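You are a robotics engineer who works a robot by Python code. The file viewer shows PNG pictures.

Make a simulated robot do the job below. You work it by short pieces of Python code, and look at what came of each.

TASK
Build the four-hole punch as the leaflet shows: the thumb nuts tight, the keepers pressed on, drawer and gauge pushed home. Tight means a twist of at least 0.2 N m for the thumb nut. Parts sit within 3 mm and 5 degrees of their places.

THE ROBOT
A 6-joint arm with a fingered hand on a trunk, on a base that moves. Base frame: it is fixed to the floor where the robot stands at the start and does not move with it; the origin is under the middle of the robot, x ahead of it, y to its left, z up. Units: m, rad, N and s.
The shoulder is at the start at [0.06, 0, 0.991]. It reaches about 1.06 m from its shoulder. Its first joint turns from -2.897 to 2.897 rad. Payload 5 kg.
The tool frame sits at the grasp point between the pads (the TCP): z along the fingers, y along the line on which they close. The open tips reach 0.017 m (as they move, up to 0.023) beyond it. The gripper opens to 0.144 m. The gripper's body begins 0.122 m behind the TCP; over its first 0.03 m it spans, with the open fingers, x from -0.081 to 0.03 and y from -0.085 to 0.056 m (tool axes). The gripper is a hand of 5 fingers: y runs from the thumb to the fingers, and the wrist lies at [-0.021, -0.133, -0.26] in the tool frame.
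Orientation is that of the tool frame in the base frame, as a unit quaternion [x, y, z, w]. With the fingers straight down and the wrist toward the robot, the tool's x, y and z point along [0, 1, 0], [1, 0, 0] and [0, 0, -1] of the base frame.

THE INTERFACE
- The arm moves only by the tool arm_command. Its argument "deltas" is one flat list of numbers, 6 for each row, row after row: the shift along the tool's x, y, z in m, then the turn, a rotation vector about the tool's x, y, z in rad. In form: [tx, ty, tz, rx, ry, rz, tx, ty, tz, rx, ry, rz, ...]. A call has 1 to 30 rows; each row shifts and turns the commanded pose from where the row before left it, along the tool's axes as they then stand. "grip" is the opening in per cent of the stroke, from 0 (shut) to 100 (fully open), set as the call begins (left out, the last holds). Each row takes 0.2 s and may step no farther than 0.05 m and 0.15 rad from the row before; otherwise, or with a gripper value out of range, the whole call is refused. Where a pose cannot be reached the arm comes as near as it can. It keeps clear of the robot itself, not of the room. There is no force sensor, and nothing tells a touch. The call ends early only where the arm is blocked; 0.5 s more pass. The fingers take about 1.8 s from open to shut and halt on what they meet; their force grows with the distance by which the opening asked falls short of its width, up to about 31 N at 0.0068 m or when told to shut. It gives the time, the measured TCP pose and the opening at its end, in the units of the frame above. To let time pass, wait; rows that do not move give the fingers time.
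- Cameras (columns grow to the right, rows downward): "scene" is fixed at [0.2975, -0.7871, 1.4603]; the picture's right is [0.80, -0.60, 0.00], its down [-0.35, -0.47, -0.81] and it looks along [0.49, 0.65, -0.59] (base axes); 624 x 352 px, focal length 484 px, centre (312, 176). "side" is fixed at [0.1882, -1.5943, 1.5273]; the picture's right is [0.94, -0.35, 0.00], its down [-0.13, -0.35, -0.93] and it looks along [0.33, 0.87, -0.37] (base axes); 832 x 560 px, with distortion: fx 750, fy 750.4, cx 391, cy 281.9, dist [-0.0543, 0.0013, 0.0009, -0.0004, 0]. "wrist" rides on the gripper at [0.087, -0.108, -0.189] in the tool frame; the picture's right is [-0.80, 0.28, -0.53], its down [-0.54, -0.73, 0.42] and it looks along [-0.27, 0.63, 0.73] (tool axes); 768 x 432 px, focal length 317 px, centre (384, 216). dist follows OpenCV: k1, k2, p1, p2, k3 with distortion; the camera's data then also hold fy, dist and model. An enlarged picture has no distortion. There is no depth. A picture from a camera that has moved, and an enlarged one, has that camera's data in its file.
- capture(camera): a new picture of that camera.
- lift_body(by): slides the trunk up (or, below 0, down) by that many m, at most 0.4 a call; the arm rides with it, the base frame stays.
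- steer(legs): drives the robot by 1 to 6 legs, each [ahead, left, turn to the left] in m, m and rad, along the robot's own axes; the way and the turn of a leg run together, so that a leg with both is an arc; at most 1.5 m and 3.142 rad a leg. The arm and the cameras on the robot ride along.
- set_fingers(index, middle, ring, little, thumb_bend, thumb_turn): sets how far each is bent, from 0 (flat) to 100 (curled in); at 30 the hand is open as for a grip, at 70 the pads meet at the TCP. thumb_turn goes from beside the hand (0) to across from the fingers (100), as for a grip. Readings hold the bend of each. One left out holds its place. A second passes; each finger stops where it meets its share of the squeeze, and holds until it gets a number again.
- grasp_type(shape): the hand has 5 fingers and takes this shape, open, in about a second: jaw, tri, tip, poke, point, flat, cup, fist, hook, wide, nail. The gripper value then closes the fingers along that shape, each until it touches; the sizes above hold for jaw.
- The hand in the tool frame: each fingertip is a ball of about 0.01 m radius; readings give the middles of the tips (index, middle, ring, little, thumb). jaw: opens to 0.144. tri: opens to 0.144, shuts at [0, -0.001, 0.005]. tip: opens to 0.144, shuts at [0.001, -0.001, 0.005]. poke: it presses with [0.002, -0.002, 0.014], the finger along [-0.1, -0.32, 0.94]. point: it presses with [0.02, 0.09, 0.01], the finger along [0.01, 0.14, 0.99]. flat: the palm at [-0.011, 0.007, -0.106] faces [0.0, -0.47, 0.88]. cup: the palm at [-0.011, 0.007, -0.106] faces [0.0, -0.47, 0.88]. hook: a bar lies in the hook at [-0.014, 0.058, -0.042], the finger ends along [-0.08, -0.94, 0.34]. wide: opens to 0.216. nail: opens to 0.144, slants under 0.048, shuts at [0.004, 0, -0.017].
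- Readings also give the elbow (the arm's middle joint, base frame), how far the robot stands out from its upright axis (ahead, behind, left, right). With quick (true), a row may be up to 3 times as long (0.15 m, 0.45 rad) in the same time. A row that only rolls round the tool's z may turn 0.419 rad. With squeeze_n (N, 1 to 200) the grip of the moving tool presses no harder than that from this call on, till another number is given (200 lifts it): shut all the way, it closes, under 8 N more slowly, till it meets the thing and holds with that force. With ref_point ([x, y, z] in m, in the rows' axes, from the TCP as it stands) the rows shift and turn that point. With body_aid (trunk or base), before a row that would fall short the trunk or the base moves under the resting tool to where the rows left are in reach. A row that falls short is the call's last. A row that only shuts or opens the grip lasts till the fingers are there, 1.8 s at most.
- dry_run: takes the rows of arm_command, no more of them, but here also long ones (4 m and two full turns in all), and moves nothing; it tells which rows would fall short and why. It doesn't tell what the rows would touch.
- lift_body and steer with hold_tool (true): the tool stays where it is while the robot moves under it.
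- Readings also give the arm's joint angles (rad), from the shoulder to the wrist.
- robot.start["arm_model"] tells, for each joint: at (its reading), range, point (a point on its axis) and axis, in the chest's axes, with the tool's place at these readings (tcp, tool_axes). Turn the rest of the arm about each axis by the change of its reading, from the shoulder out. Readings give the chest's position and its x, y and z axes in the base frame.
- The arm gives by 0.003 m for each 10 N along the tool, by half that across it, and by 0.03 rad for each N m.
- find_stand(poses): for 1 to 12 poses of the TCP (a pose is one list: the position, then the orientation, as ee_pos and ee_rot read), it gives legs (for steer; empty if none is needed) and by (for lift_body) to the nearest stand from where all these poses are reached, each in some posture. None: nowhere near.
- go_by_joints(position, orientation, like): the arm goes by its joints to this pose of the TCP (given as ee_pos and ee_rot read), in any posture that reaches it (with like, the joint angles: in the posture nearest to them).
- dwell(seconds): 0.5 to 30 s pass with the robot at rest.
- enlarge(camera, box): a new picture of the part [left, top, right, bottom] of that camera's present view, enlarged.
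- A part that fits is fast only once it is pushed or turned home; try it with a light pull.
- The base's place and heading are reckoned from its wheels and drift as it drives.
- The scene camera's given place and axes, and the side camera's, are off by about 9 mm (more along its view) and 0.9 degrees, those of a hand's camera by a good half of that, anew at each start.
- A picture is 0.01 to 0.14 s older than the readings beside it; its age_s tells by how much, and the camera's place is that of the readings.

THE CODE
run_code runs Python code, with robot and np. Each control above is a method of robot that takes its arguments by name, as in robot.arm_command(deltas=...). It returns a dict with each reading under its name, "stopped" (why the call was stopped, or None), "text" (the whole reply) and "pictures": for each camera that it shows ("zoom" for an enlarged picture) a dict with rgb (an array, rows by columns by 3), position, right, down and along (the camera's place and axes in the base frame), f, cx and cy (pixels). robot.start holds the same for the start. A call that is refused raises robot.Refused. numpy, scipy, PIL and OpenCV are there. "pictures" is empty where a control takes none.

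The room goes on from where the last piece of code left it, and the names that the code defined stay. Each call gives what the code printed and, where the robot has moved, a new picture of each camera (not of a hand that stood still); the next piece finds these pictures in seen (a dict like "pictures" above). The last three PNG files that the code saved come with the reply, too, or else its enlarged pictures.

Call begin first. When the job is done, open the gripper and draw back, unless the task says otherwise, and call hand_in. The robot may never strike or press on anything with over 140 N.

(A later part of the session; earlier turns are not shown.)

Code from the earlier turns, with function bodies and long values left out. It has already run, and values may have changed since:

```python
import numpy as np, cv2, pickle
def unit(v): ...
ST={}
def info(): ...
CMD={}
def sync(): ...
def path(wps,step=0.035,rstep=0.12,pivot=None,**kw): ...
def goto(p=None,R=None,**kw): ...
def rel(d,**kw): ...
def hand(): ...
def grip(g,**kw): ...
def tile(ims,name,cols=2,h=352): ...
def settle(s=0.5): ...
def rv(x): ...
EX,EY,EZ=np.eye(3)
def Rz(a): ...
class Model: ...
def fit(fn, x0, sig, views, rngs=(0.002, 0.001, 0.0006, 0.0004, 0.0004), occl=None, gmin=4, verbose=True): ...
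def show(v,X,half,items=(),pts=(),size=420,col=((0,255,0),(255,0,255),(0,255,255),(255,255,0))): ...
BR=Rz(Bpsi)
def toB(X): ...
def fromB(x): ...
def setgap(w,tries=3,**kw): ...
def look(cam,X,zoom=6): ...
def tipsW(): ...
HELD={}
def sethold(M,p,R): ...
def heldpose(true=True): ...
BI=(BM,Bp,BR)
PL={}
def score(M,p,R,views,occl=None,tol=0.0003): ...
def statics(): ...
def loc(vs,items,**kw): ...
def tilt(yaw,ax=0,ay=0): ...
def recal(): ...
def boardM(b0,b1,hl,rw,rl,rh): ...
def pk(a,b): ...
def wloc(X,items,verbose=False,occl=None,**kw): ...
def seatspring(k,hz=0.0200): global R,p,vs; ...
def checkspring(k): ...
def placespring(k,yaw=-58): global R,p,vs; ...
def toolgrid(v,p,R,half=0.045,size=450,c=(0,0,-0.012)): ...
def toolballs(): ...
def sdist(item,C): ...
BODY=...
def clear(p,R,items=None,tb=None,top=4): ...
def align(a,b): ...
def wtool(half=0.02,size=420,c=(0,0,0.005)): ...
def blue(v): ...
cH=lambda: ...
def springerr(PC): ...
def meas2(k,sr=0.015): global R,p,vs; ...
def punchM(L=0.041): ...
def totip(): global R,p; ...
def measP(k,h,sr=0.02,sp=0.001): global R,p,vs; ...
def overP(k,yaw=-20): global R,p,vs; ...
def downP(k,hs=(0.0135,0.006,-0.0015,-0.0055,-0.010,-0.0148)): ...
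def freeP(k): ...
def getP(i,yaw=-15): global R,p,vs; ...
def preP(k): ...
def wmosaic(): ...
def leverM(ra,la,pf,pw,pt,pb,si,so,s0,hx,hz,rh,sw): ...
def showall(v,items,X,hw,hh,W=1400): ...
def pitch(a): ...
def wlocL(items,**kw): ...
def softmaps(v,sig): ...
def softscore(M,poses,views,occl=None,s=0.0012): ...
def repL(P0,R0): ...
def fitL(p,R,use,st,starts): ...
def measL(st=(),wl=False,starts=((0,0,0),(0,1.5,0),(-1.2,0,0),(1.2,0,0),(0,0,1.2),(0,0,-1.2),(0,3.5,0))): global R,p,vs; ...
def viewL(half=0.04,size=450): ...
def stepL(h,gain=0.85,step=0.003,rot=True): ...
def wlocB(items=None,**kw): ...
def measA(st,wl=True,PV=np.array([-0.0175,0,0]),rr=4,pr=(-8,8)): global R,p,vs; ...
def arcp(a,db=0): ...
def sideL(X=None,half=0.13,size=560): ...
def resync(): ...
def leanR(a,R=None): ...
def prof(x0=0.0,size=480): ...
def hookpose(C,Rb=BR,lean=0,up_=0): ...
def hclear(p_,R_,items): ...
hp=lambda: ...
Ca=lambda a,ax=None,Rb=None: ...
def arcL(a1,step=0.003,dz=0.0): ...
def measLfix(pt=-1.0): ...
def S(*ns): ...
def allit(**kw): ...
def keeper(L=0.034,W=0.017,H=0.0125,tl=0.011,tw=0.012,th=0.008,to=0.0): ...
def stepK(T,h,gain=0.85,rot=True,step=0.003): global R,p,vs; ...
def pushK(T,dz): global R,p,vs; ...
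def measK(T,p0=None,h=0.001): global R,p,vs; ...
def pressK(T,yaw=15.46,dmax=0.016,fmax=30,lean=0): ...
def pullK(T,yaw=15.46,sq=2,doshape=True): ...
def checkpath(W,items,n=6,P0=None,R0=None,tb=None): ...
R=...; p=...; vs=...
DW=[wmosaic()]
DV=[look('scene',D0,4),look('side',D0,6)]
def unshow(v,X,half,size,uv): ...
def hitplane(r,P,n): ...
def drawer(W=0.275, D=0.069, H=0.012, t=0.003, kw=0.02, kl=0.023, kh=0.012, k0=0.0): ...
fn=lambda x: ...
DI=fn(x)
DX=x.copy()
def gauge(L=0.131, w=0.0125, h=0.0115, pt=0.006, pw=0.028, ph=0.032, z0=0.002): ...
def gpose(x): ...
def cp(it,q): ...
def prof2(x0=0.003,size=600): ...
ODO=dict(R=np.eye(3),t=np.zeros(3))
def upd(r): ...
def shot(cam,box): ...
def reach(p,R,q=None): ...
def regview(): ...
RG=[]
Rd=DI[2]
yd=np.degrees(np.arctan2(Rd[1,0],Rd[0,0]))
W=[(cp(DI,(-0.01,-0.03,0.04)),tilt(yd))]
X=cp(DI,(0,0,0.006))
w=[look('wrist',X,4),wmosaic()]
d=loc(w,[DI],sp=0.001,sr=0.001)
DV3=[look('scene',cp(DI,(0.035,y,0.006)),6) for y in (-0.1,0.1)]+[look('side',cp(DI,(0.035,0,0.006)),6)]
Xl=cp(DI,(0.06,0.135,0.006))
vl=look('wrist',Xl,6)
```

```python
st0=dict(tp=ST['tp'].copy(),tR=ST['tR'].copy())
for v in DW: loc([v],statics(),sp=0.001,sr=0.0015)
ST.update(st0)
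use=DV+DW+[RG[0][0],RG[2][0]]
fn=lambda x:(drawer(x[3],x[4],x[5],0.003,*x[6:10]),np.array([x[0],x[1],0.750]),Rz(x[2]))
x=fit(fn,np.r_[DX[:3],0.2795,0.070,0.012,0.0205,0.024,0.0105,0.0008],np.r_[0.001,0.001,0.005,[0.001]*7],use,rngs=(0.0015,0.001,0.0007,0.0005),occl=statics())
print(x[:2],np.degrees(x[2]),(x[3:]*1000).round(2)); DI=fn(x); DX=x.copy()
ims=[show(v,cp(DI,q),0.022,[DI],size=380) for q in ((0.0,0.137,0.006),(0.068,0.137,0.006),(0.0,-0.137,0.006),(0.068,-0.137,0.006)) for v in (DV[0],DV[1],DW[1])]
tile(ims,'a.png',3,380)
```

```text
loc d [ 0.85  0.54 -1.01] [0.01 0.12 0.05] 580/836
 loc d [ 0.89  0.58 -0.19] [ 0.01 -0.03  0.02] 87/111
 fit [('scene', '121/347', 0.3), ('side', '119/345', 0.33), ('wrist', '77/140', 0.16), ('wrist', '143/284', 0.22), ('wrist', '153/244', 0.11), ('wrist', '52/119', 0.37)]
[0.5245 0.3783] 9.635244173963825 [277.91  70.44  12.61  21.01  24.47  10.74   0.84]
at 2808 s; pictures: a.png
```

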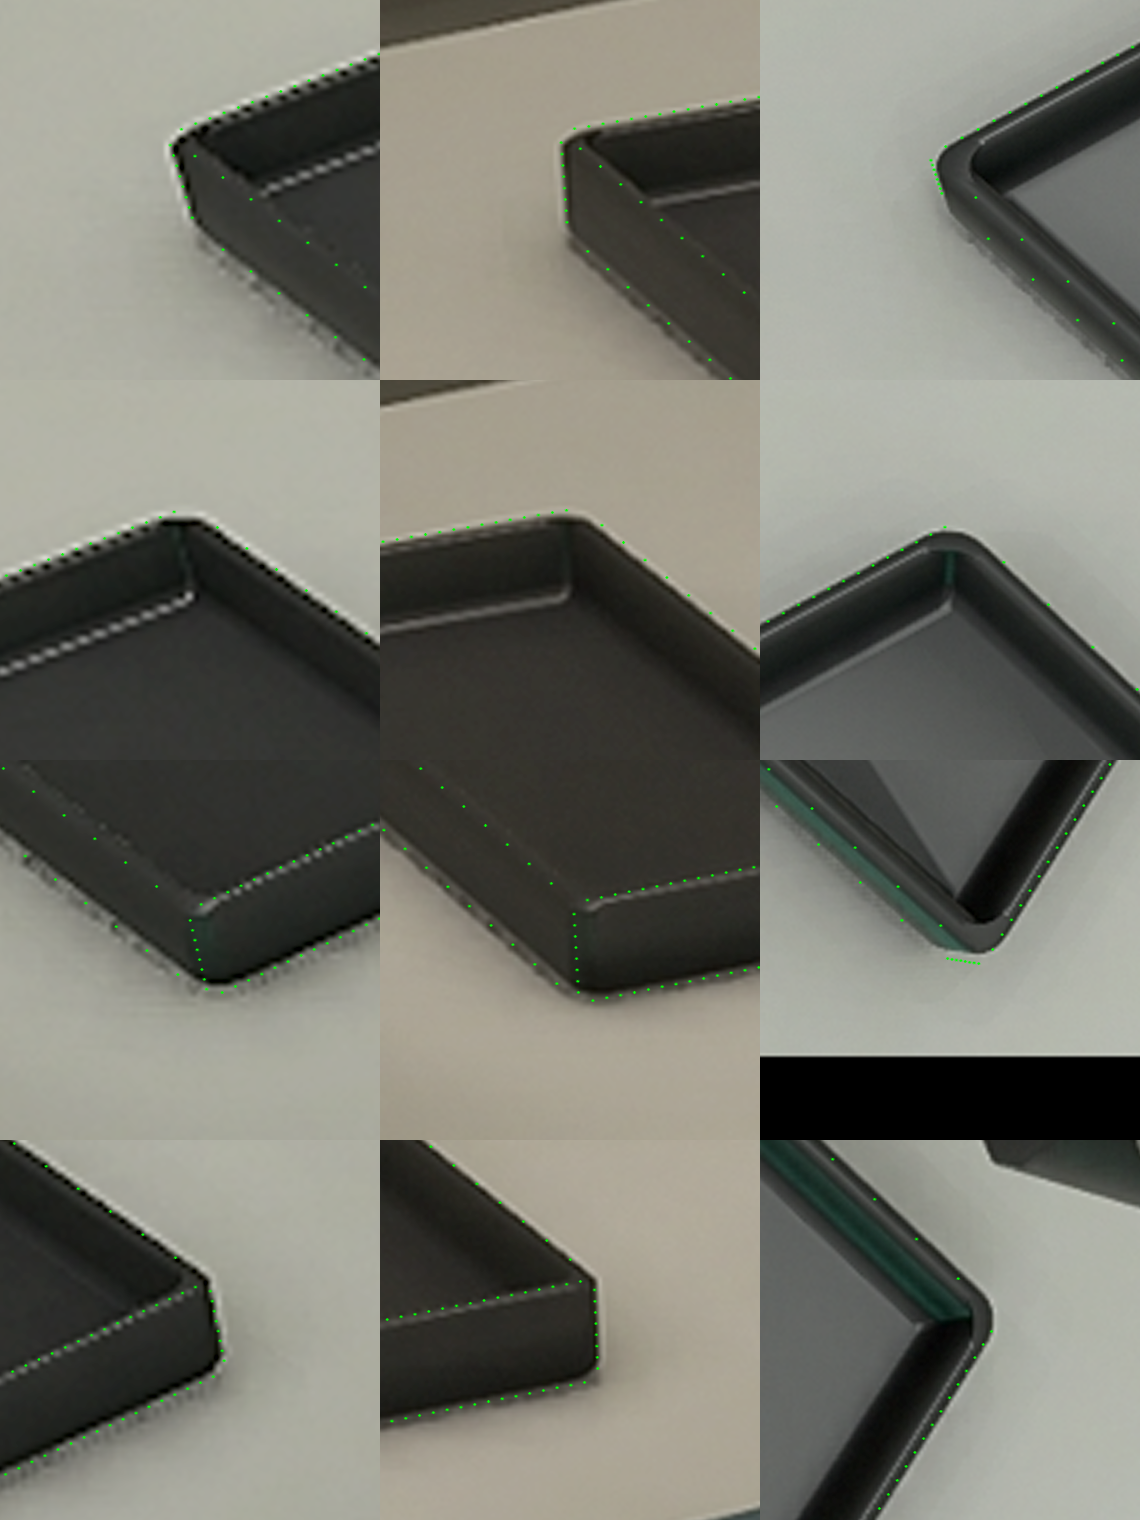

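```python
class RModel(Model):
    def __init__(s): Model.__init__(s); s.r=[]
    def rbox(s,lo,hi,re,rc,skipx=False):
        lo=np.array(lo,float);hi=np.array(hi,float); s.b.append((lo+re*0.6,hi-re*0.6)); E=np.eye(3)
        for ax in range(3):
            a,b=[k for k in range(3) if k!=ax]; r=rc if ax==2 else re; m=re if ax==2 else rc
            for sa in (0,1):
                for sb in (0,1):
                    if skipx and a==0 and sa==1: continue
                    A=lo.copy(); A[a]=hi[a]-r if sa else lo[a]+r; A[b]=hi[b]-r if sb else lo[b]+r; B=A.copy(); A[ax]=lo[ax]+m; B[ax]=hi[ax]-m
                    s.r.append((A,B,r,E[a]*(2*sa-1),E[b]*(2*sb-1)))
        return s
    def samples(s,C,ns=None,ds=0.0015):
        P=[];T=[];V=[];cnt=[]
        for k,(A,B,r,n1,n2) in enumerate(s.r):
            n=ns[k] if ns is not None else int(np.clip(np.linalg.norm(B-A)/ds,3,60)); cnt.append(n)
            t=(np.arange(n)+1)/(n+1); ax=unit(B-A); p=A+t[:,None]*(B-A); w=C-p; N=np.cross(ax,w); N/=np.linalg.norm(N,axis=1)[:,None]
            N*=np.sign(N@(n1+n2))[:,None]; P.append(p+r*N); T.append(np.tile(ax,(n,1))); V.append((N@n1>0)&(N@n2>0))
        P=np.vstack(P);T=np.vstack(T);V=np.concatenate(V)
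        if ns is None: V&=~s.hidden(P,C,e=0.0001)
        return P,T,V,cnt
def drawerR(W=0.279,D=0.070,H=0.012,kw=0.021,kl=0.024,kh=0.011,k0=0.0005,re=0.001,rc=0.003):
    return RModel().rbox((0,-W/2,0),(D,W/2,H),re,rc).rbox((-kl,-kw/2,k0),(0.001,kw/2,k0+kh),0.0015,0.0015,skipx=True)
fn=lambda x:(drawerR(*x[3:12]),np.array([x[0],x[1],0.750+x[12]]),Rz(x[2]))
x=fit(fn,np.r_[DX[:3],0.279,0.0704,0.012,0.021,0.0245,0.011,0.0005,0.001,0.003,0],np.r_[0.001,0.001,0.005,[0.001]*7,0.0003,0.0005,0.0003],use,rngs=(0.0015,0.001,0.0007,0.0005),occl=statics())
print(x[:2],np.degrees(x[2]),(x[3:]*1000).round(2)); DI=fn(x); DX=x.copy(); DM=DI[0]
ims=[show(v,cp(DI,q),0.022,[DI],size=380) for q in ((0.0,0.137,0.006),(-0.01,0,0.006),(0.068,-0.137,0.006)) for v in (DV[0],DV[1],DW[1])]
tile(ims,'a.png',3,380)
```

```text
fit [('scene', '247/251', 0.09), ('side', '201/249', 0.09), ('wrist', '100/114', 0.07), ('wrist', '255/260', 0.06), ('wrist', '149/150', 0.04), ('wrist', '24/69', 0.32)]
[0.5241 0.378 ] 9.842111849341292 [279.41  71.82  12.18  21.64  23.99  11.86   0.14   1.73   3.97   0.33]
at 2808 s; pictures: a.png
```

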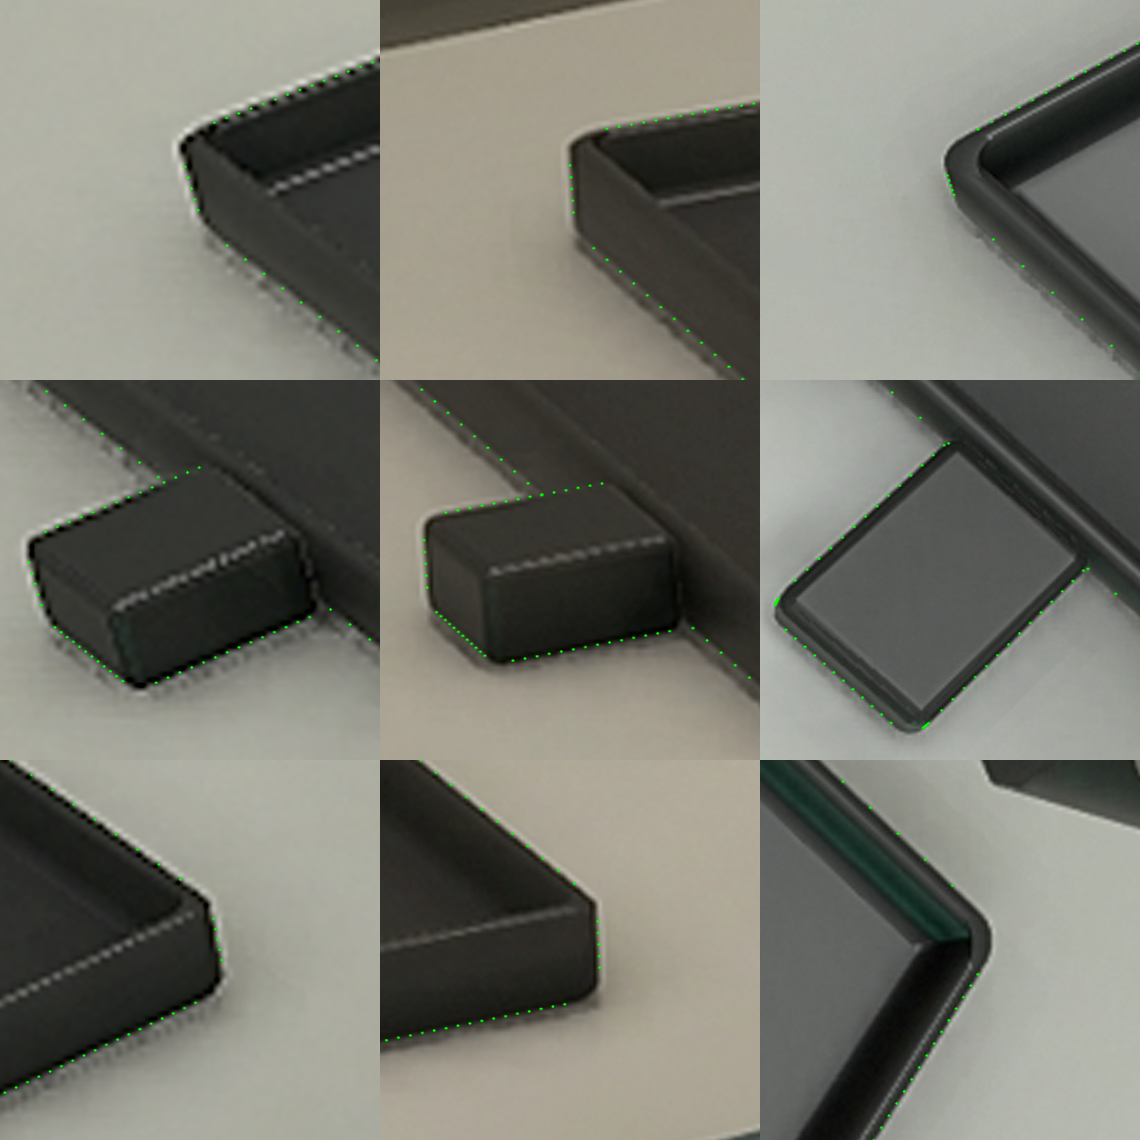

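```python
DM=drawerR(0.2796,0.0718,0.0121,0.0216,0.024,0.0119,0.0001,0.0017,0.004); DI=(DM,DI[1],DI[2])
def balls():
    f=np.array(ST['r']['fingertips']); B=[]; nail=ST['r'].get('shape')=='nail' and f[4][2]<-0.01
    def chain(ps,rs):
        for i in range(len(ps)-1):
            for t in np.linspace(0,1,5): B.append((np.array(ps[i])*(1-t)+np.array(ps[i+1])*t,rs[i]*(1-t)+rs[i+1]*t))
    t=f[4]
    if nail: chain([t,t+[0,-0.028,-0.011],[0,t[1]-0.036,-0.065],[0,-0.062,-0.11]],[0.0115,0.014,0.017,0.025])
    else: chain([t,t+[0,-0.017,-0.022],[0,-0.05+t[1]*0.5,-0.058],[0,-0.062,-0.11]],[0.0115,0.0135,0.017,0.025])
    for i in range(4):
        t=f[i]
        if nail and i==0: chain([t,t+[0,0.022,-0.008],t+[0.003,0.045,-0.036],[0.01,0.045,-0.11]],[0.0115,0.012,0.013,0.014])
        elif t[2]>-0.04: chain([t,t+[0,0.014,-0.015],[t[0]*0.8+0.002,0.036+t[1]*0.55,-0.042],[0.01-0.022*i,0.04,-0.095]],[0.0115,0.012,0.013,0.014])
        else: chain([t,t+[0,0.013,0.02],t+[0,0.045,0.02],t+[0,0.045,-0.03]],[0.012,0.013,0.014,0.014])
    return [(ST['p']+ST['R']@c,r) for c,r in B]
setgap(0.037,squeeze_n=12); hand()
f=np.array(ST['r']['fingertips']); NC=np.array([0.003,(f[0][1]+f[4][1])/2,-0.0058]); print(NC)
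yd=np.degrees(DX[2]); Rt=tilt(yd); G=cp(DI,(-0.0105,0,0.006))-Rt@NC
def locD():
    settle(); w=[look('wrist',cp(DI,(0,0.01,0.006)),3),look('wrist',cp(DI,(0.035,0.11,0.006)),3)]
    loc(w,[DI],sp=0.001,sr=0.0012); print('at',((ST['tp']-G)@DI[2]*1000).round(1),'read',((ST['p']-G)@DI[2]*1000).round(1)); return w
goto(G+EZ*0.03,Rt); goto(G+EZ*0.016,step=0.005); w=locD()
d=G+EZ*0.001-(ST['tp']*0.7+ST['p']*0.3); rel(d,step=0.004); w=locD()
X=cp(DI,(-0.01,0,0.008))
tile([show(v,X,0.04,[DI],size=500) for v in (w[0],look('scene',X,6),look('side',X,6))],'a.png',3,500)
```

```text
regap 0.033 0.0392
regap 0.0336 0.0377
w 0.0366 bend [70.0, 93.0, 95.0, 96.0, 48.0, 100.0] idx [0.0027, 0.0294, -0.0161] mid [-0.0119, -0.0056, -0.0674] th [0.0038, -0.0297, -0.0167]
[ 0.003  -0.0002 -0.0058]
 loc d [ 1.38 -1.01 -0.01] [-0.01 -0.01  0.02] 154/155
at [ 1.  -1.8 17.2] read [ 1.1 -0.9 17.3]
 loc d [ 0.7  -0.97  1.69] [-0.02 -0.02  0.07] 134/144
at [-1.3  1.   2.6] read [-0.4  1.8  0.7]
at 2822 s; pictures: scene, wrist, side, a.png
```

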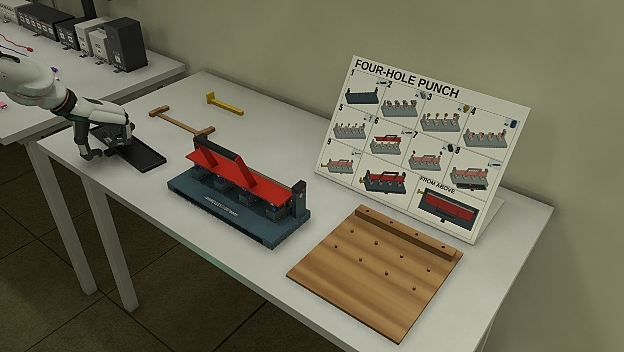

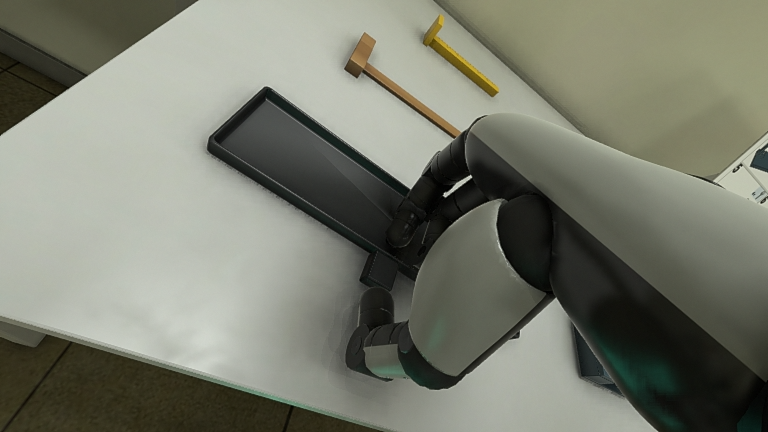

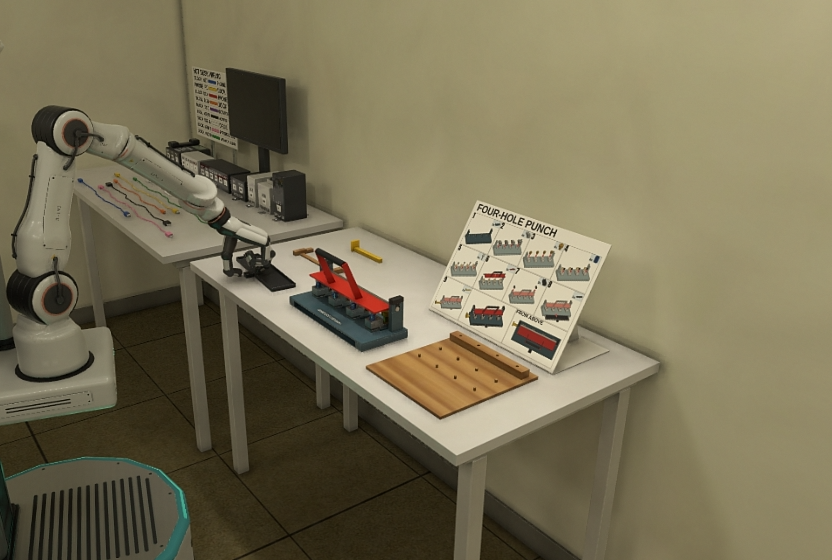

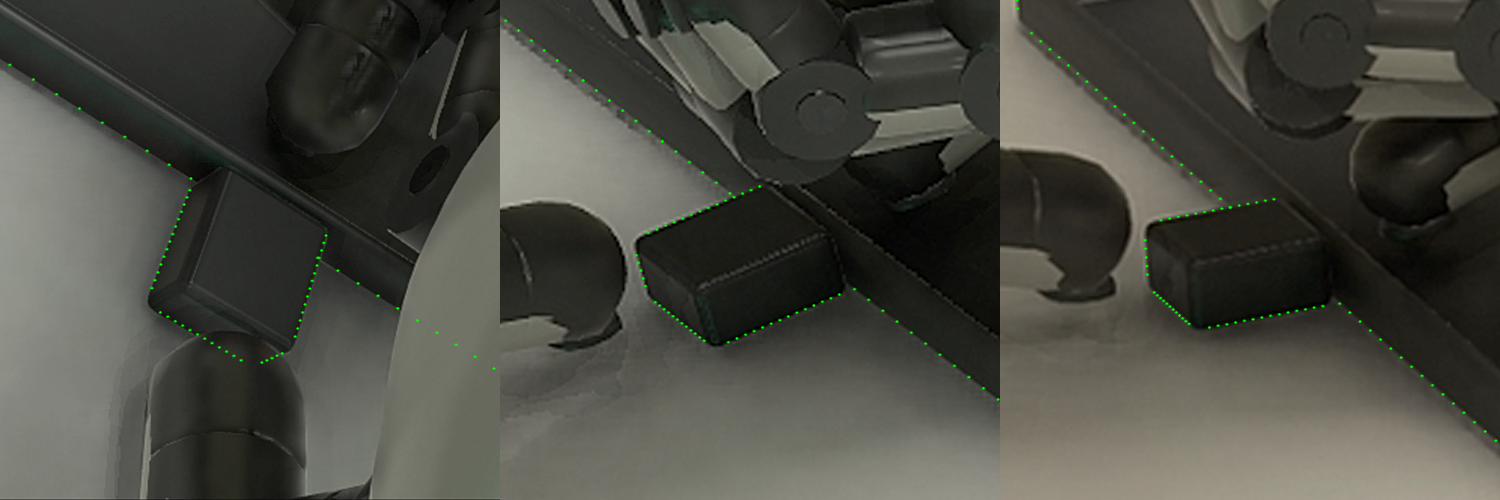

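```python
rel(DI[2]@np.array([0.001,-0.0009,-0.0018]),step=0.002); w=locD()
grip(0,squeeze_n=12); settle(1); hand(); ST.update(tp=ST['p'].copy(),tR=ST['R'].copy()); sethold(*DI)
DF=fromB((-0.0599,0,-0.0179))   # drawer origin with the front flush, centred in the slot's height
PVD=np.array([-0.0105,0,0.007])
def repD(P0=None):
    P0=DF if P0 is None else P0
    ay=R[:,1]@BR; ax=R[:,0]@BR; ang=np.degrees([ay[2],np.arcsin(ax[2]),-ay[0]])
    cs=[(p+R@np.array([0.0718,s*0.1398,0])-P0)@BR*1000 for s in (1,-1)]
    print('org',((p-P0)@BR*1000).round(2),'roll %.2f backup %.2f yaw %.2f'%tuple(ang),'backL',(cs[0]-[0,139.8,0]).round(2),'backR',(cs[1]+[0,139.8,0]).round(2),'%d/%d'%ST['score'],'pv in tool',((HELD['p']+HELD['R']@PVD)*1000).round(1),'w',ST['r']['gripper_width'])
    return (p-P0)@BR*1000,ang,cs
def measD(wl=False,rr=(2,3,2),st=None):
    global vs,p,R
    settle(); p,R=heldpose(False); st=statics() if st is None else st
    fx=[look('scene',p+R@np.array([0.03,y,0.006]),6) for y in (-0.085,0.085)]+[look('side',p+R@np.array([0.03,0,0.006]),6)]
    for v in fx: v['balls']=v['balls']+[(ST['p']+ST['R']@np.array(c),r*1.2) for c,r in BODY[:12]]
    w=[look('wrist',p+R@np.array(q),3) for q in ((0,0.02,0.006),(0.035,0.12,0.006))]
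    if wl:
        ex=[shot('wrist',[200,20,456,164])]; ex[0]['balls']=balls()
        loc(w+ex,st,occl=[(DM,p,R)],verbose=False); p,R=heldpose()
    else: ST.update(tp=ST['p'].copy(),tR=ST['R'].copy())
    use=fx+(w if wl else []); c=p+R@PVD; ps_=[]
    for r_ in np.arange(-rr[0],rr[0]+.01,0.4):
        for a in np.arange(-rr[1],rr[1]+.01,1.0):
            for y in np.arange(-rr[2],rr[2]+.01,0.4):
                R1=rv(BR@np.radians([r_,a,y]))@R; ps_.append((c-R1@PVD,R1))
    p,R=ps_[softscore(DM,ps_,use,st,s=0.001).argmax()]; R1=R
    fn=lambda x:(DM,c+x[:3]-R1@rv(x[3:])@PVD,R1@rv(x[3:]))
    x=fit(fn,np.zeros(6),np.r_[[0.0012]*3,[0.02]*3],use,rngs=(0.002,0.0015,0.001,0.0007,0.0005),occl=st,verbose=False); _,p,R=fn(x)
    if not wl:
        x=fit(lambda x:(DM,p+x[:3],rv(x[3:])@R),np.zeros(6),np.r_[[0.0003]*3,[0.003]*3],use,rngs=(0.0005,),occl=st,verbose=False); p,R=p+x[:3],rv(x[3:])@R
    ST['score']=score(DM,p,R,use,st); sethold(DM,p,R); vs=fx+w
    return repD()
def viewD(half=0.03,size=380):
    o=[]
    for q in ((0.05,0.135,0.006),(-0.01,0,0.006),(0.05,-0.135,0.006)):
        X=p+R@np.array(q); o+=[show(look(c,X,6),X,half,[(DM,p,R)],size=size) for c in ('scene','side')]
        v=look('wrist',X,5); v['d']=vs[-1].get('d'); o.append(show(v,X,half,[(DM,p,R)],size=size) if q[1]>=0 else np.zeros((size,size,3),np.uint8))
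    return o
measD()
rel([0,0,0.008],step=0.002); measD(rr=(2,6,1.2)); hand()
tile(viewD(),'a.png',3,380)
```

```text
loc d [-0.32 -1.43  0.2 ] [-0.01 -0.01  0.03] 147/149
at [ 1.4 -1.1 -1. ] read [ 0.9 -1.7 -0.4]
w 0.0204 bend [73.0, 100.0, 100.0, 100.0, 48.0, 100.0] idx [0.0035, 0.019, -0.0156] mid [-0.0119, -0.003, -0.0834] th [0.0031, -0.0223, -0.0182]
org [ 14.11 404.11  -6.16] roll 0.08 backup 0.11 yaw -5.82 backL [ 99.73 396.1   -5.83] backR [ 71.35 397.55  -6.2 ] 441/462 pv in tool [ 5.5 -1.1 -6.5] w 0.0204
org [ 13.88 404.42  -0.  ] roll 2.38 backup -2.97 yaw -3.91 backL [ 94.96 399.23   2.07] backR [ 75.89 400.12  -9.52] 269/460 pv in tool [ 3.1 -1.  -6.8] w 0.0201
w 0.0201 bend [73.0, 100.0, 100.0, 100.0, 48.0, 100.0] idx [0.0035, 0.019, -0.0156] mid [-0.0119, -0.003, -0.0834] th [0.0031, -0.0223, -0.0182]
at 2828 s; pictures: scene, wrist, side, a.png
```

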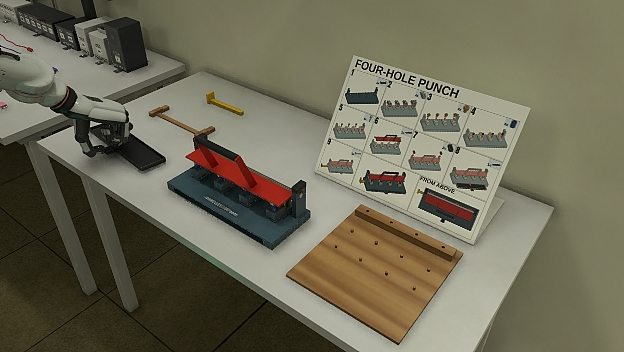

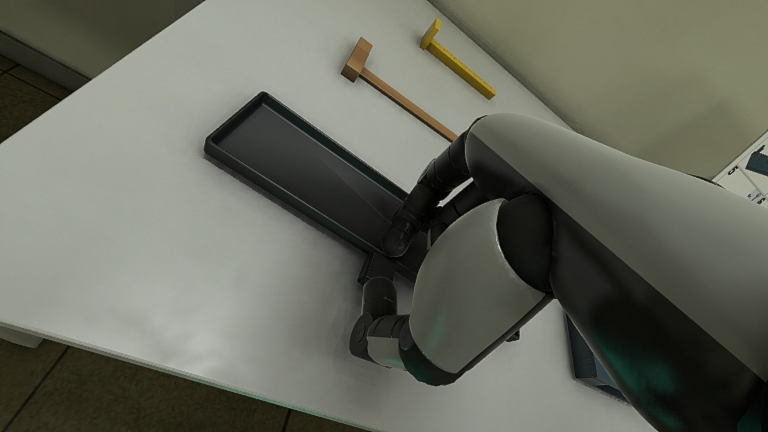

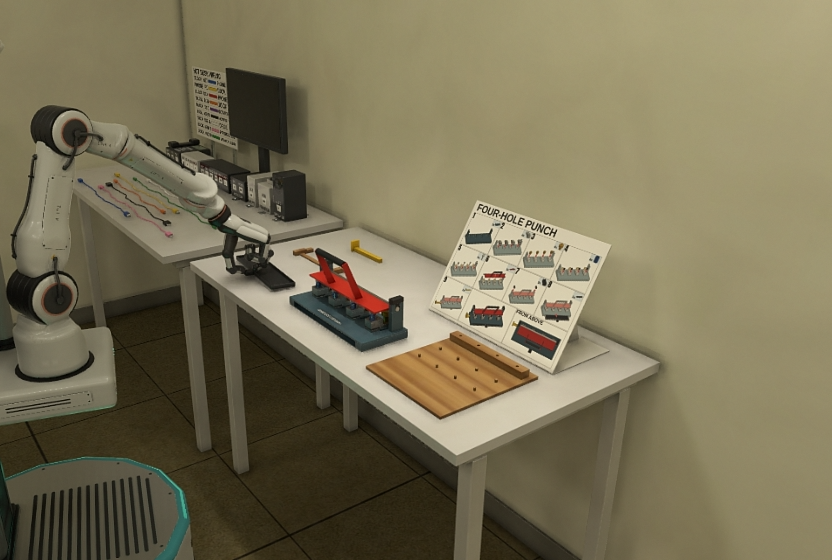

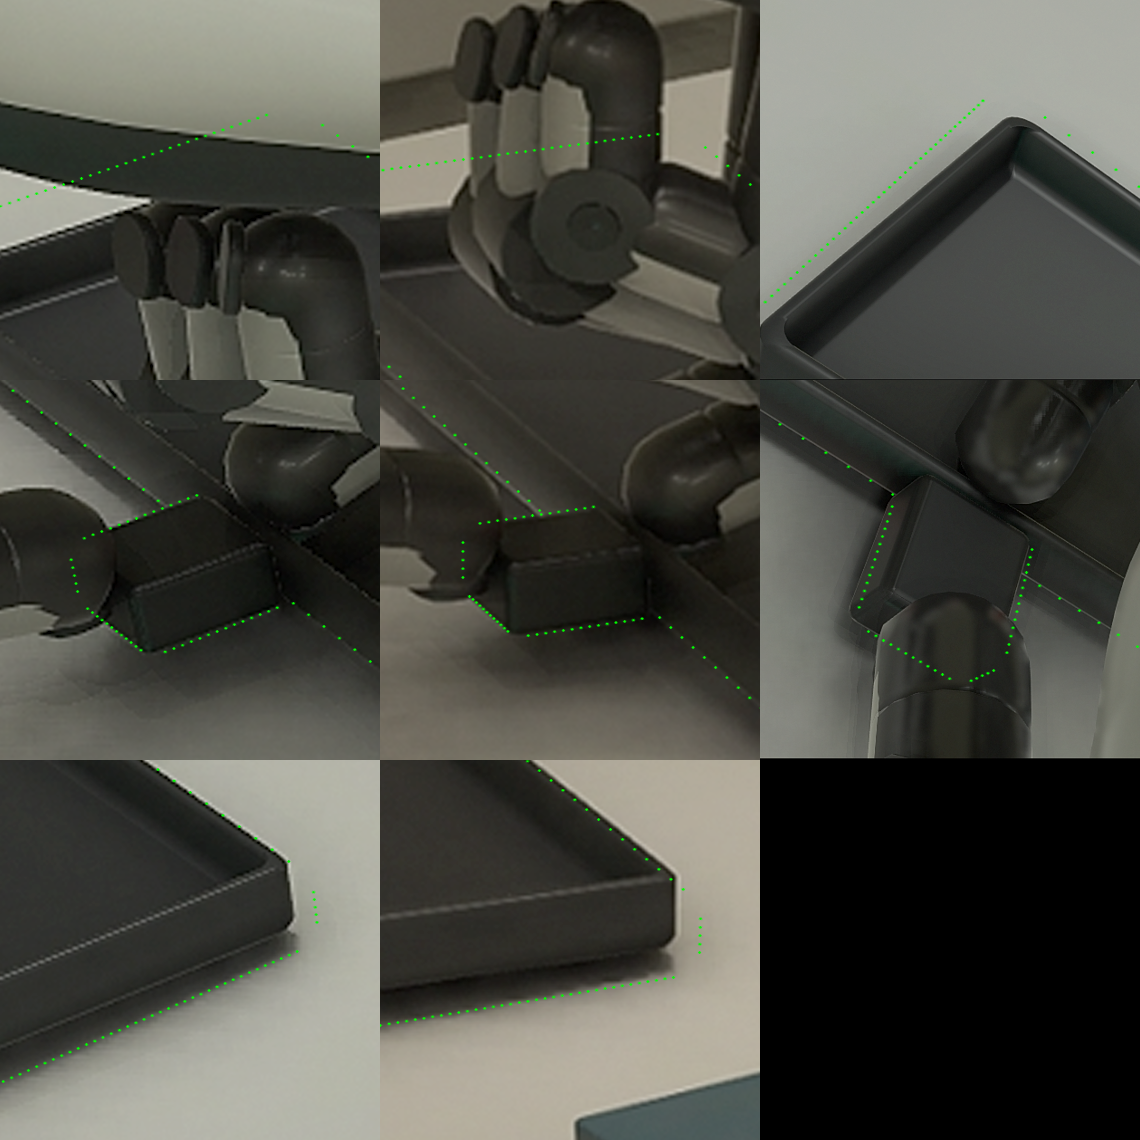

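```python
DM0=DM
DT=drawerR(0.2796,0.0718,0.0121,0.0216,0.024,0.0119,0.0001,0.0017,0.004); DT.r=[e for e in DT.r if not (e[3][2]<-0.5 or e[4][2]<-0.5)]
def measD(wl=False,rr=(2,3,2),st=None):
    global vs,p,R
    settle(); p,R=heldpose(False); st=statics() if st is None else st
    fx=[look('scene',p+R@np.array([0.03,y,0.006]),6) for y in (-0.085,0.085)]+[look('side',p+R@np.array([0.03,0,0.006]),6)]
    for v in fx: v['balls']=v['balls']+[(ST['p']+ST['R']@np.array(c),r*1.3) for c,r in BODY[:12]]
    w=[look('wrist',p+R@np.array(q),3) for q in ((0,0.02,0.006),(0.035,0.12,0.006))]
    if wl:
        ex=[shot('wrist',[200,20,456,164])]; ex[0]['balls']=balls()
        loc(w+ex,st,occl=[(DM,p,R)],verbose=False); p,R=heldpose()
    else: ST.update(tp=ST['p'].copy(),tR=ST['R'].copy())
    use=fx+w; c=p+R@PVD; ps_=[]
    for r_ in np.arange(-rr[0],rr[0]+.01,0.4):
        for a in np.arange(-rr[1],rr[1]+.01,1.0):
            for y in np.arange(-rr[2],rr[2]+.01,0.4):
                R1=rv(BR@np.radians([r_,a,y]))@R; ps_.append((c-R1@PVD,R1))
    p,R=ps_[softscore(DT,ps_,use,st,s=0.001).argmax()]; R1=R
    fn=lambda x:(DT,c+x[:3]-R1@rv(x[3:])@PVD,R1@rv(x[3:]))
    x=fit(fn,np.zeros(6),np.r_[[0.001]*3,[0.02]*3],use,rngs=(0.002,0.0015,0.001,0.0007),occl=st,verbose=False); _,p,R=fn(x)
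    x=fit(lambda x:(DM,p+x[:3],rv(x[3:])@R),np.zeros(6),np.r_[[0.0005]*3,[0.005]*3],use,rngs=(0.0007,0.0005),occl=st,verbose=False); p,R=p+x[:3],rv(x[3:])@R
    ST['score']=score(DM,p,R,use,st); sethold(DM,p,R); vs=fx+w
    return repD()
HELD.update(p=np.array([0.0055,-0.0011,-0.0065])-(Rt.T@DI[2])@PVD,R=Rt.T@DI[2])
measD(rr=(2,5,1.2))
tile(viewD(),'a.png',3,380)
```

```text
org [ 14.04 404.59  -0.6 ] roll -0.55 backup -2.89 yaw -5.99 backL [ 99.96 396.29  -5.55] backR [ 70.75 397.84  -2.88] 490/620 pv in tool [ 4.1 -0.9 -6.3] w 0.0201
at 2828 s; pictures: scene, wrist, side, a.png
```

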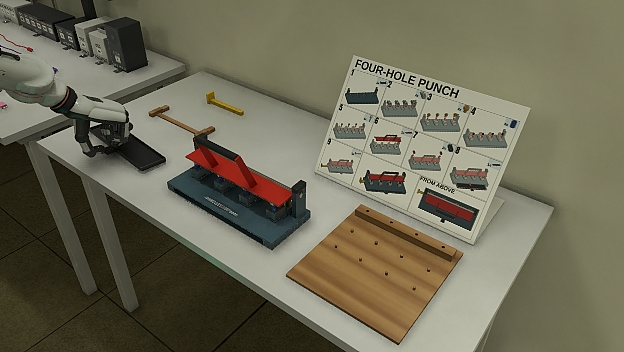

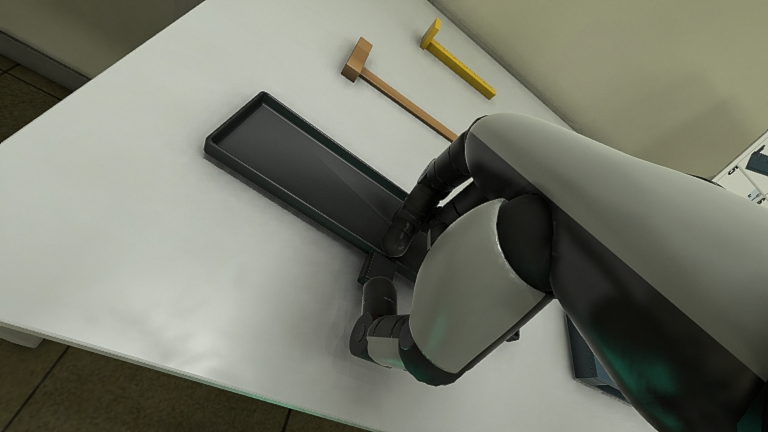

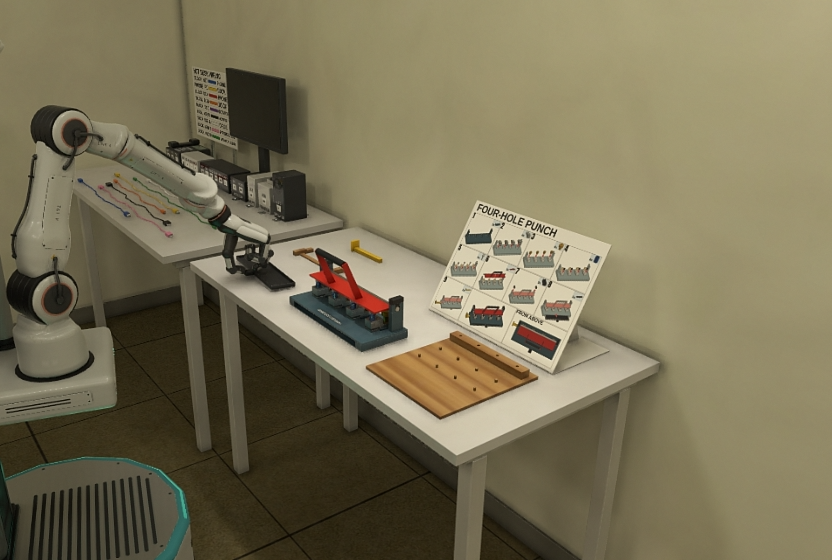

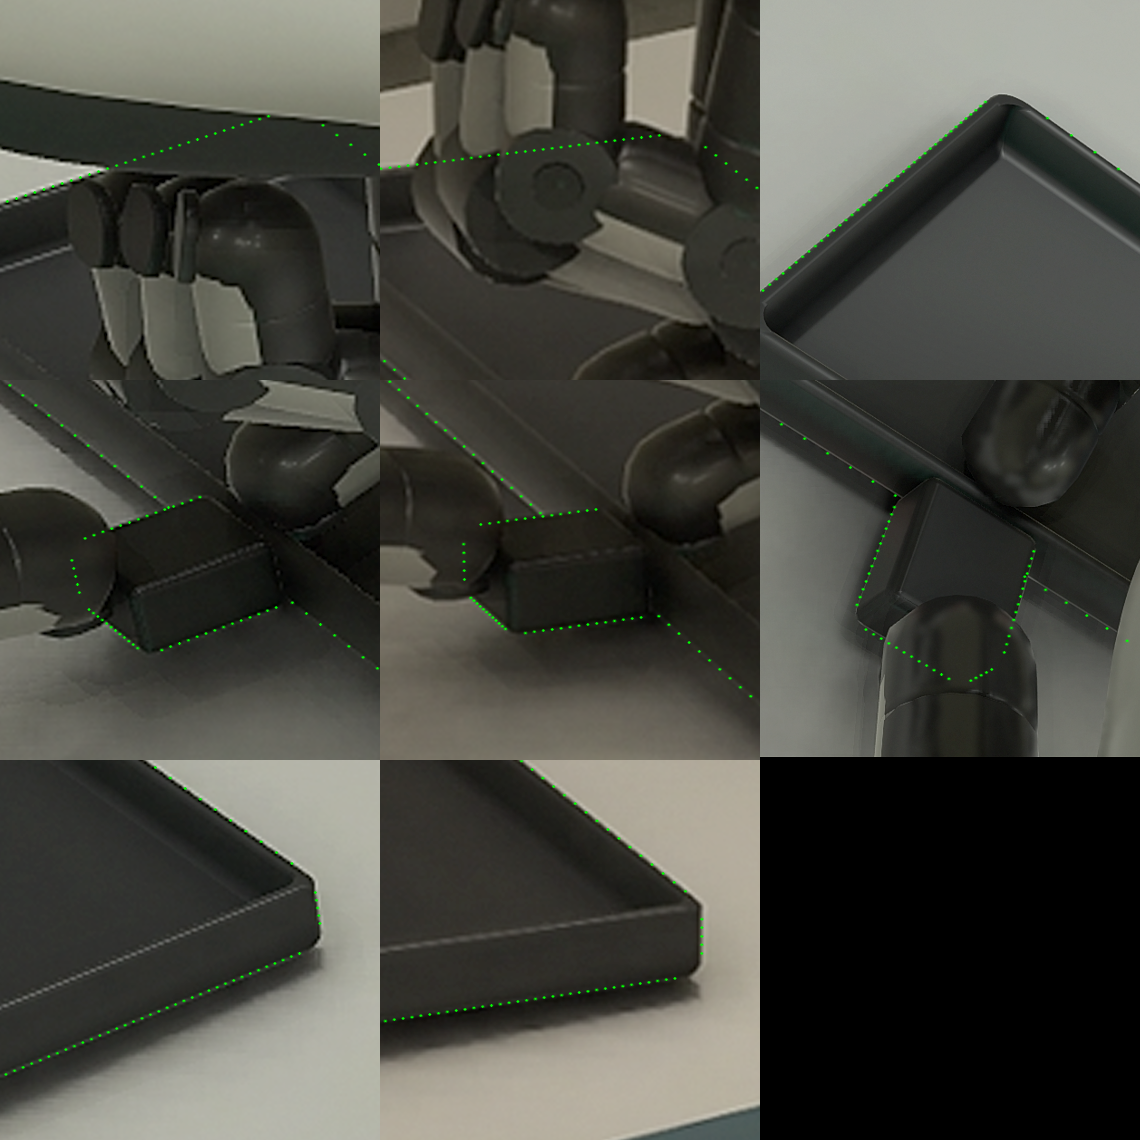

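```python
rel([0,0,0.006],step=0.002); measD(rr=(2,5,1.2)); settle(5); measD(rr=(1.2,3,0.8)); hand()
tile(viewD(),'a.png',3,380)
```

```text
org [ 14.01 403.12   5.44] roll -2.68 backup -3.53 yaw -6.00 backL [ 99.89 394.49  -5.51] backR [ 70.63 396.33   7.55] 503/649 pv in tool [ 2.6  0.6 -6.2] w 0.0201
org [ 13.85 403.09   5.4 ] roll -3.14 backup -2.68 yaw -6.45 backL [100.82 393.73  -5.62] backR [ 69.36 395.93   9.71] 505/664 pv in tool [ 2.8  0.4 -6. ] w 0.0197
w 0.0197 bend [73.0, 100.0, 100.0, 100.0, 48.0, 100.0] idx [0.0035, 0.019, -0.0156] mid [-0.0119, -0.003, -0.0834] th [0.0031, -0.0223, -0.0182]
at 2835 s; pictures: scene, wrist, side, a.png
```

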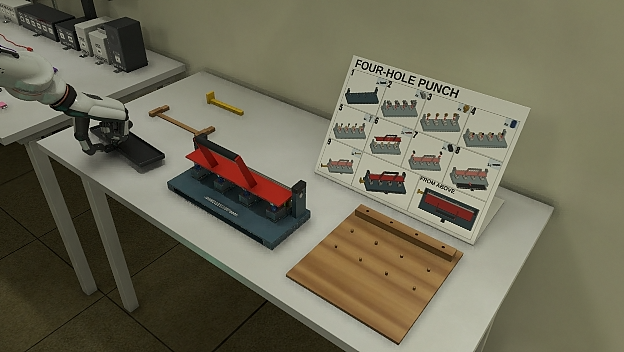

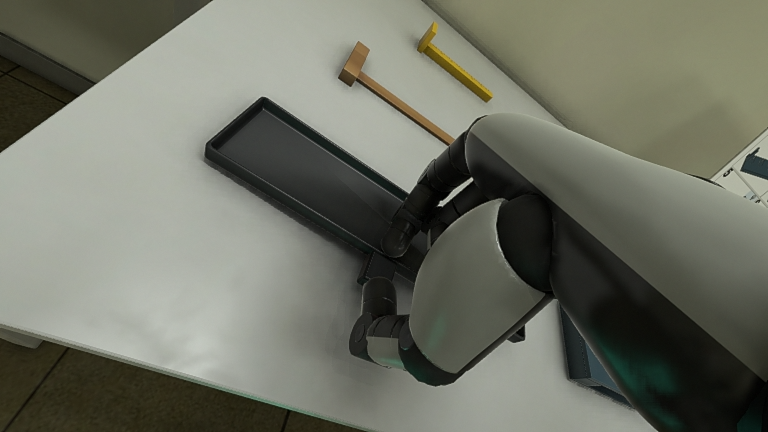

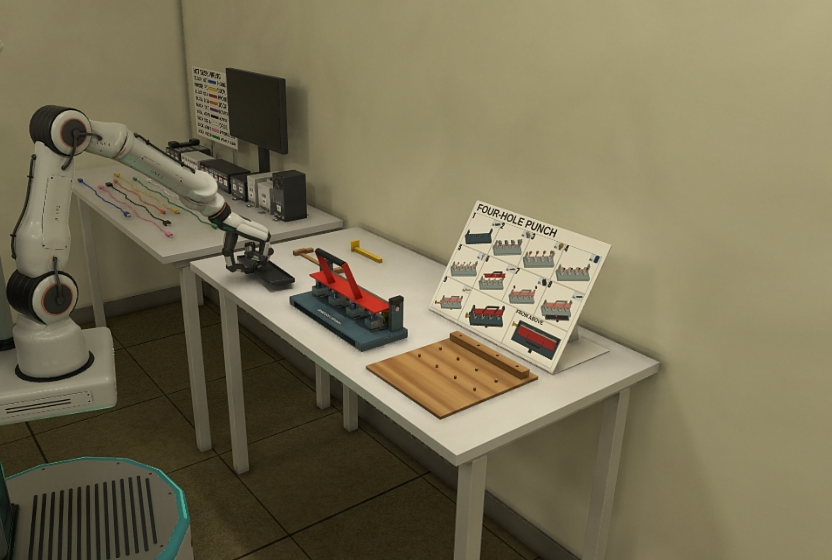

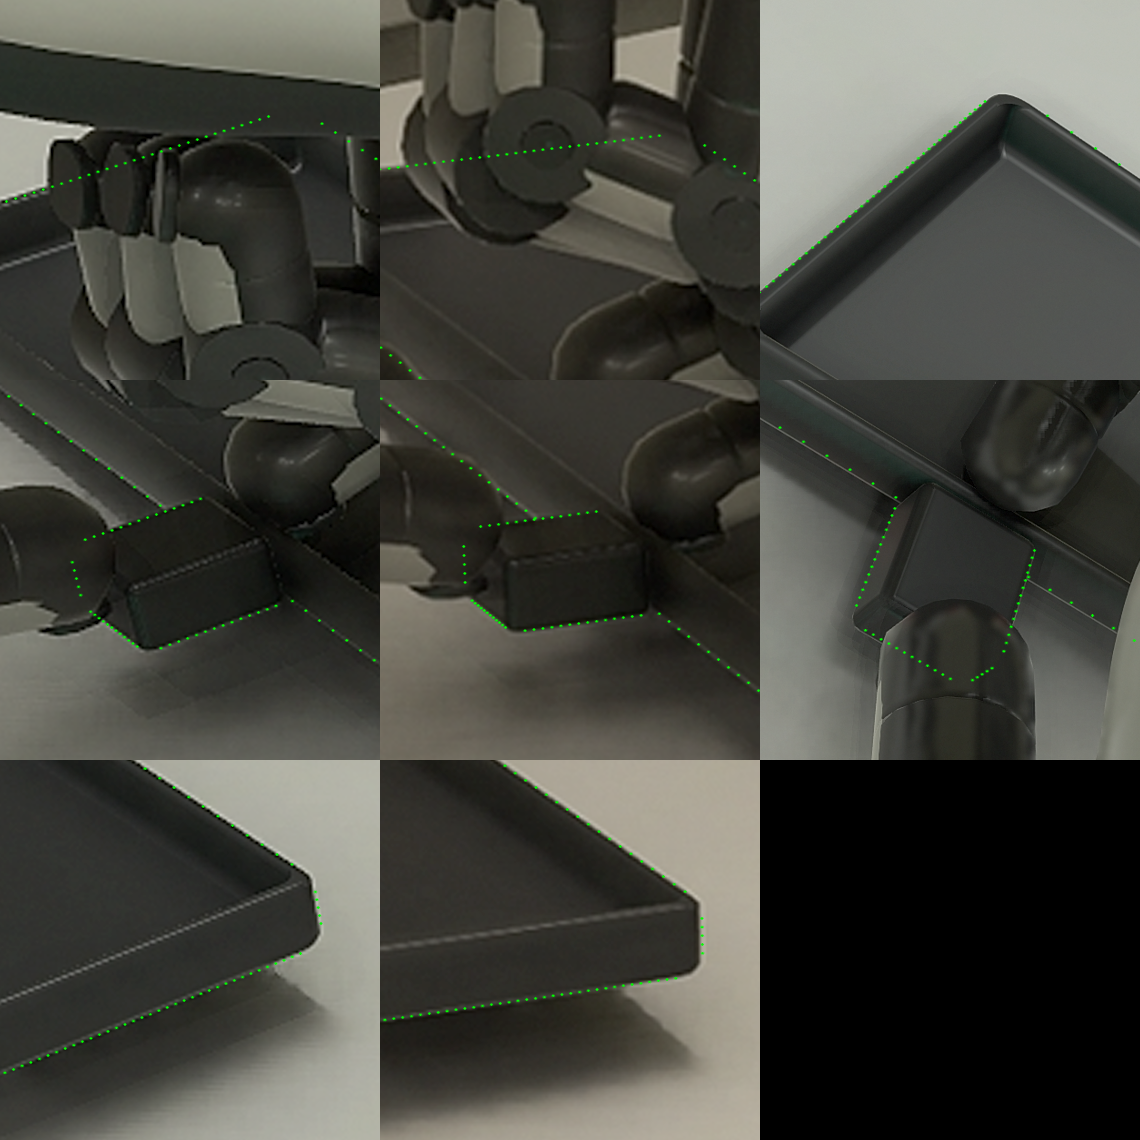

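```python
rel([0,0,-0.0125],step=0.002); measD(rr=(4,4,1.2))
setgap(0.034); settle()
def refitD():
    global DI,vs
    p0_,R0_=p.copy(),R.copy(); y0=np.arctan2(R0_[1,0],R0_[0,0])
    fx=[look('scene',p+R@np.array([0.03,y,0.006]),6) for y in (-0.085,0.085)]+[look('side',p+R@np.array([0.03,0,0.006]),6)]
    for v in fx: v['balls']=v['balls']+[(ST['p']+ST['R']@np.array(c),r*1.3) for c,r in BODY[:12]]
    fn=lambda x:(DM,np.array([x[0],x[1],0.7503]),Rz(x[2]))
    x=fit(fn,np.r_[p0_[:2],y0],[0.002,0.002,0.01],fx,rngs=(0.003,0.002,0.001,0.0007,0.0005),occl=statics()); DI=fn(x); print(toB(DI[1])*1000,np.degrees(x[2]))
    return np.degrees(x[2])
yd=refitD(); f=np.array(ST['r']['fingertips']); NC=np.array([0.003,(f[0][1]+f[4][1])/2,-0.0058])
Rt=tilt(yd); G=cp(DI,(-0.0105,0,0.005))-Rt@NC; sync()
for k in range(4):
    w=locD(); d=G-ST['tp']; d[2]=(G-(ST['tp']+ST['p'])/2)[2]
    if abs(d@DI[2][:,1])<0.0004 and abs(d@DI[2][:,0])<0.001 and abs(d[2])<0.0008: break
    if k<3: goto(CMD['p']+d*0.8,Rt,step=0.002)
X=cp(DI,(-0.01,0,0.008))
tile([show(v,X,0.03,[DI],pts=[cp(DI,(x_,0,0.012)) for x_ in (-0.024,0.003)]+list(tipsW()[[0,4]]),size=500) for v in (w[0],look('scene',X,6),look('side',X,6))],'a.png',3,500)
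```

```text
org [ 13.71 403.32  -5.51] roll 0.09 backup -0.26 yaw -6.92 backL [101.86 393.63  -5.61] backR [ 68.1  395.67  -6.07] 436/615 pv in tool [ 4.3 -2.3 -7.3] w 0.02
 fit [('scene', '170/172', 0.06), ('scene', '106/106', 0.07), ('side', '171/198', 0.07)]
[-46.0199 403.8563 -23.6792] 8.406431351503807
 loc d [ 1.25 -0.07 -1.31] [ 0.03 -0.   -0.05] 148/148
at [ 1.7 -1.7  0.8] read [ 1.3 -0.2  1.1]
 loc d [ 2.37  0.62 -0.02] [-0.02  0.    0.02] 146/146
at [ 0.3 -0.4  0.2] read [0.1 1.  0.5]
 loc d [2.33 0.63 0.03] [-0.02  0.    0.02] 145/146
at [ 0.3 -0.4  0.2] read [-0.   1.   0.4]
at 2842 s; pictures: scene, wrist, side, a.png
```

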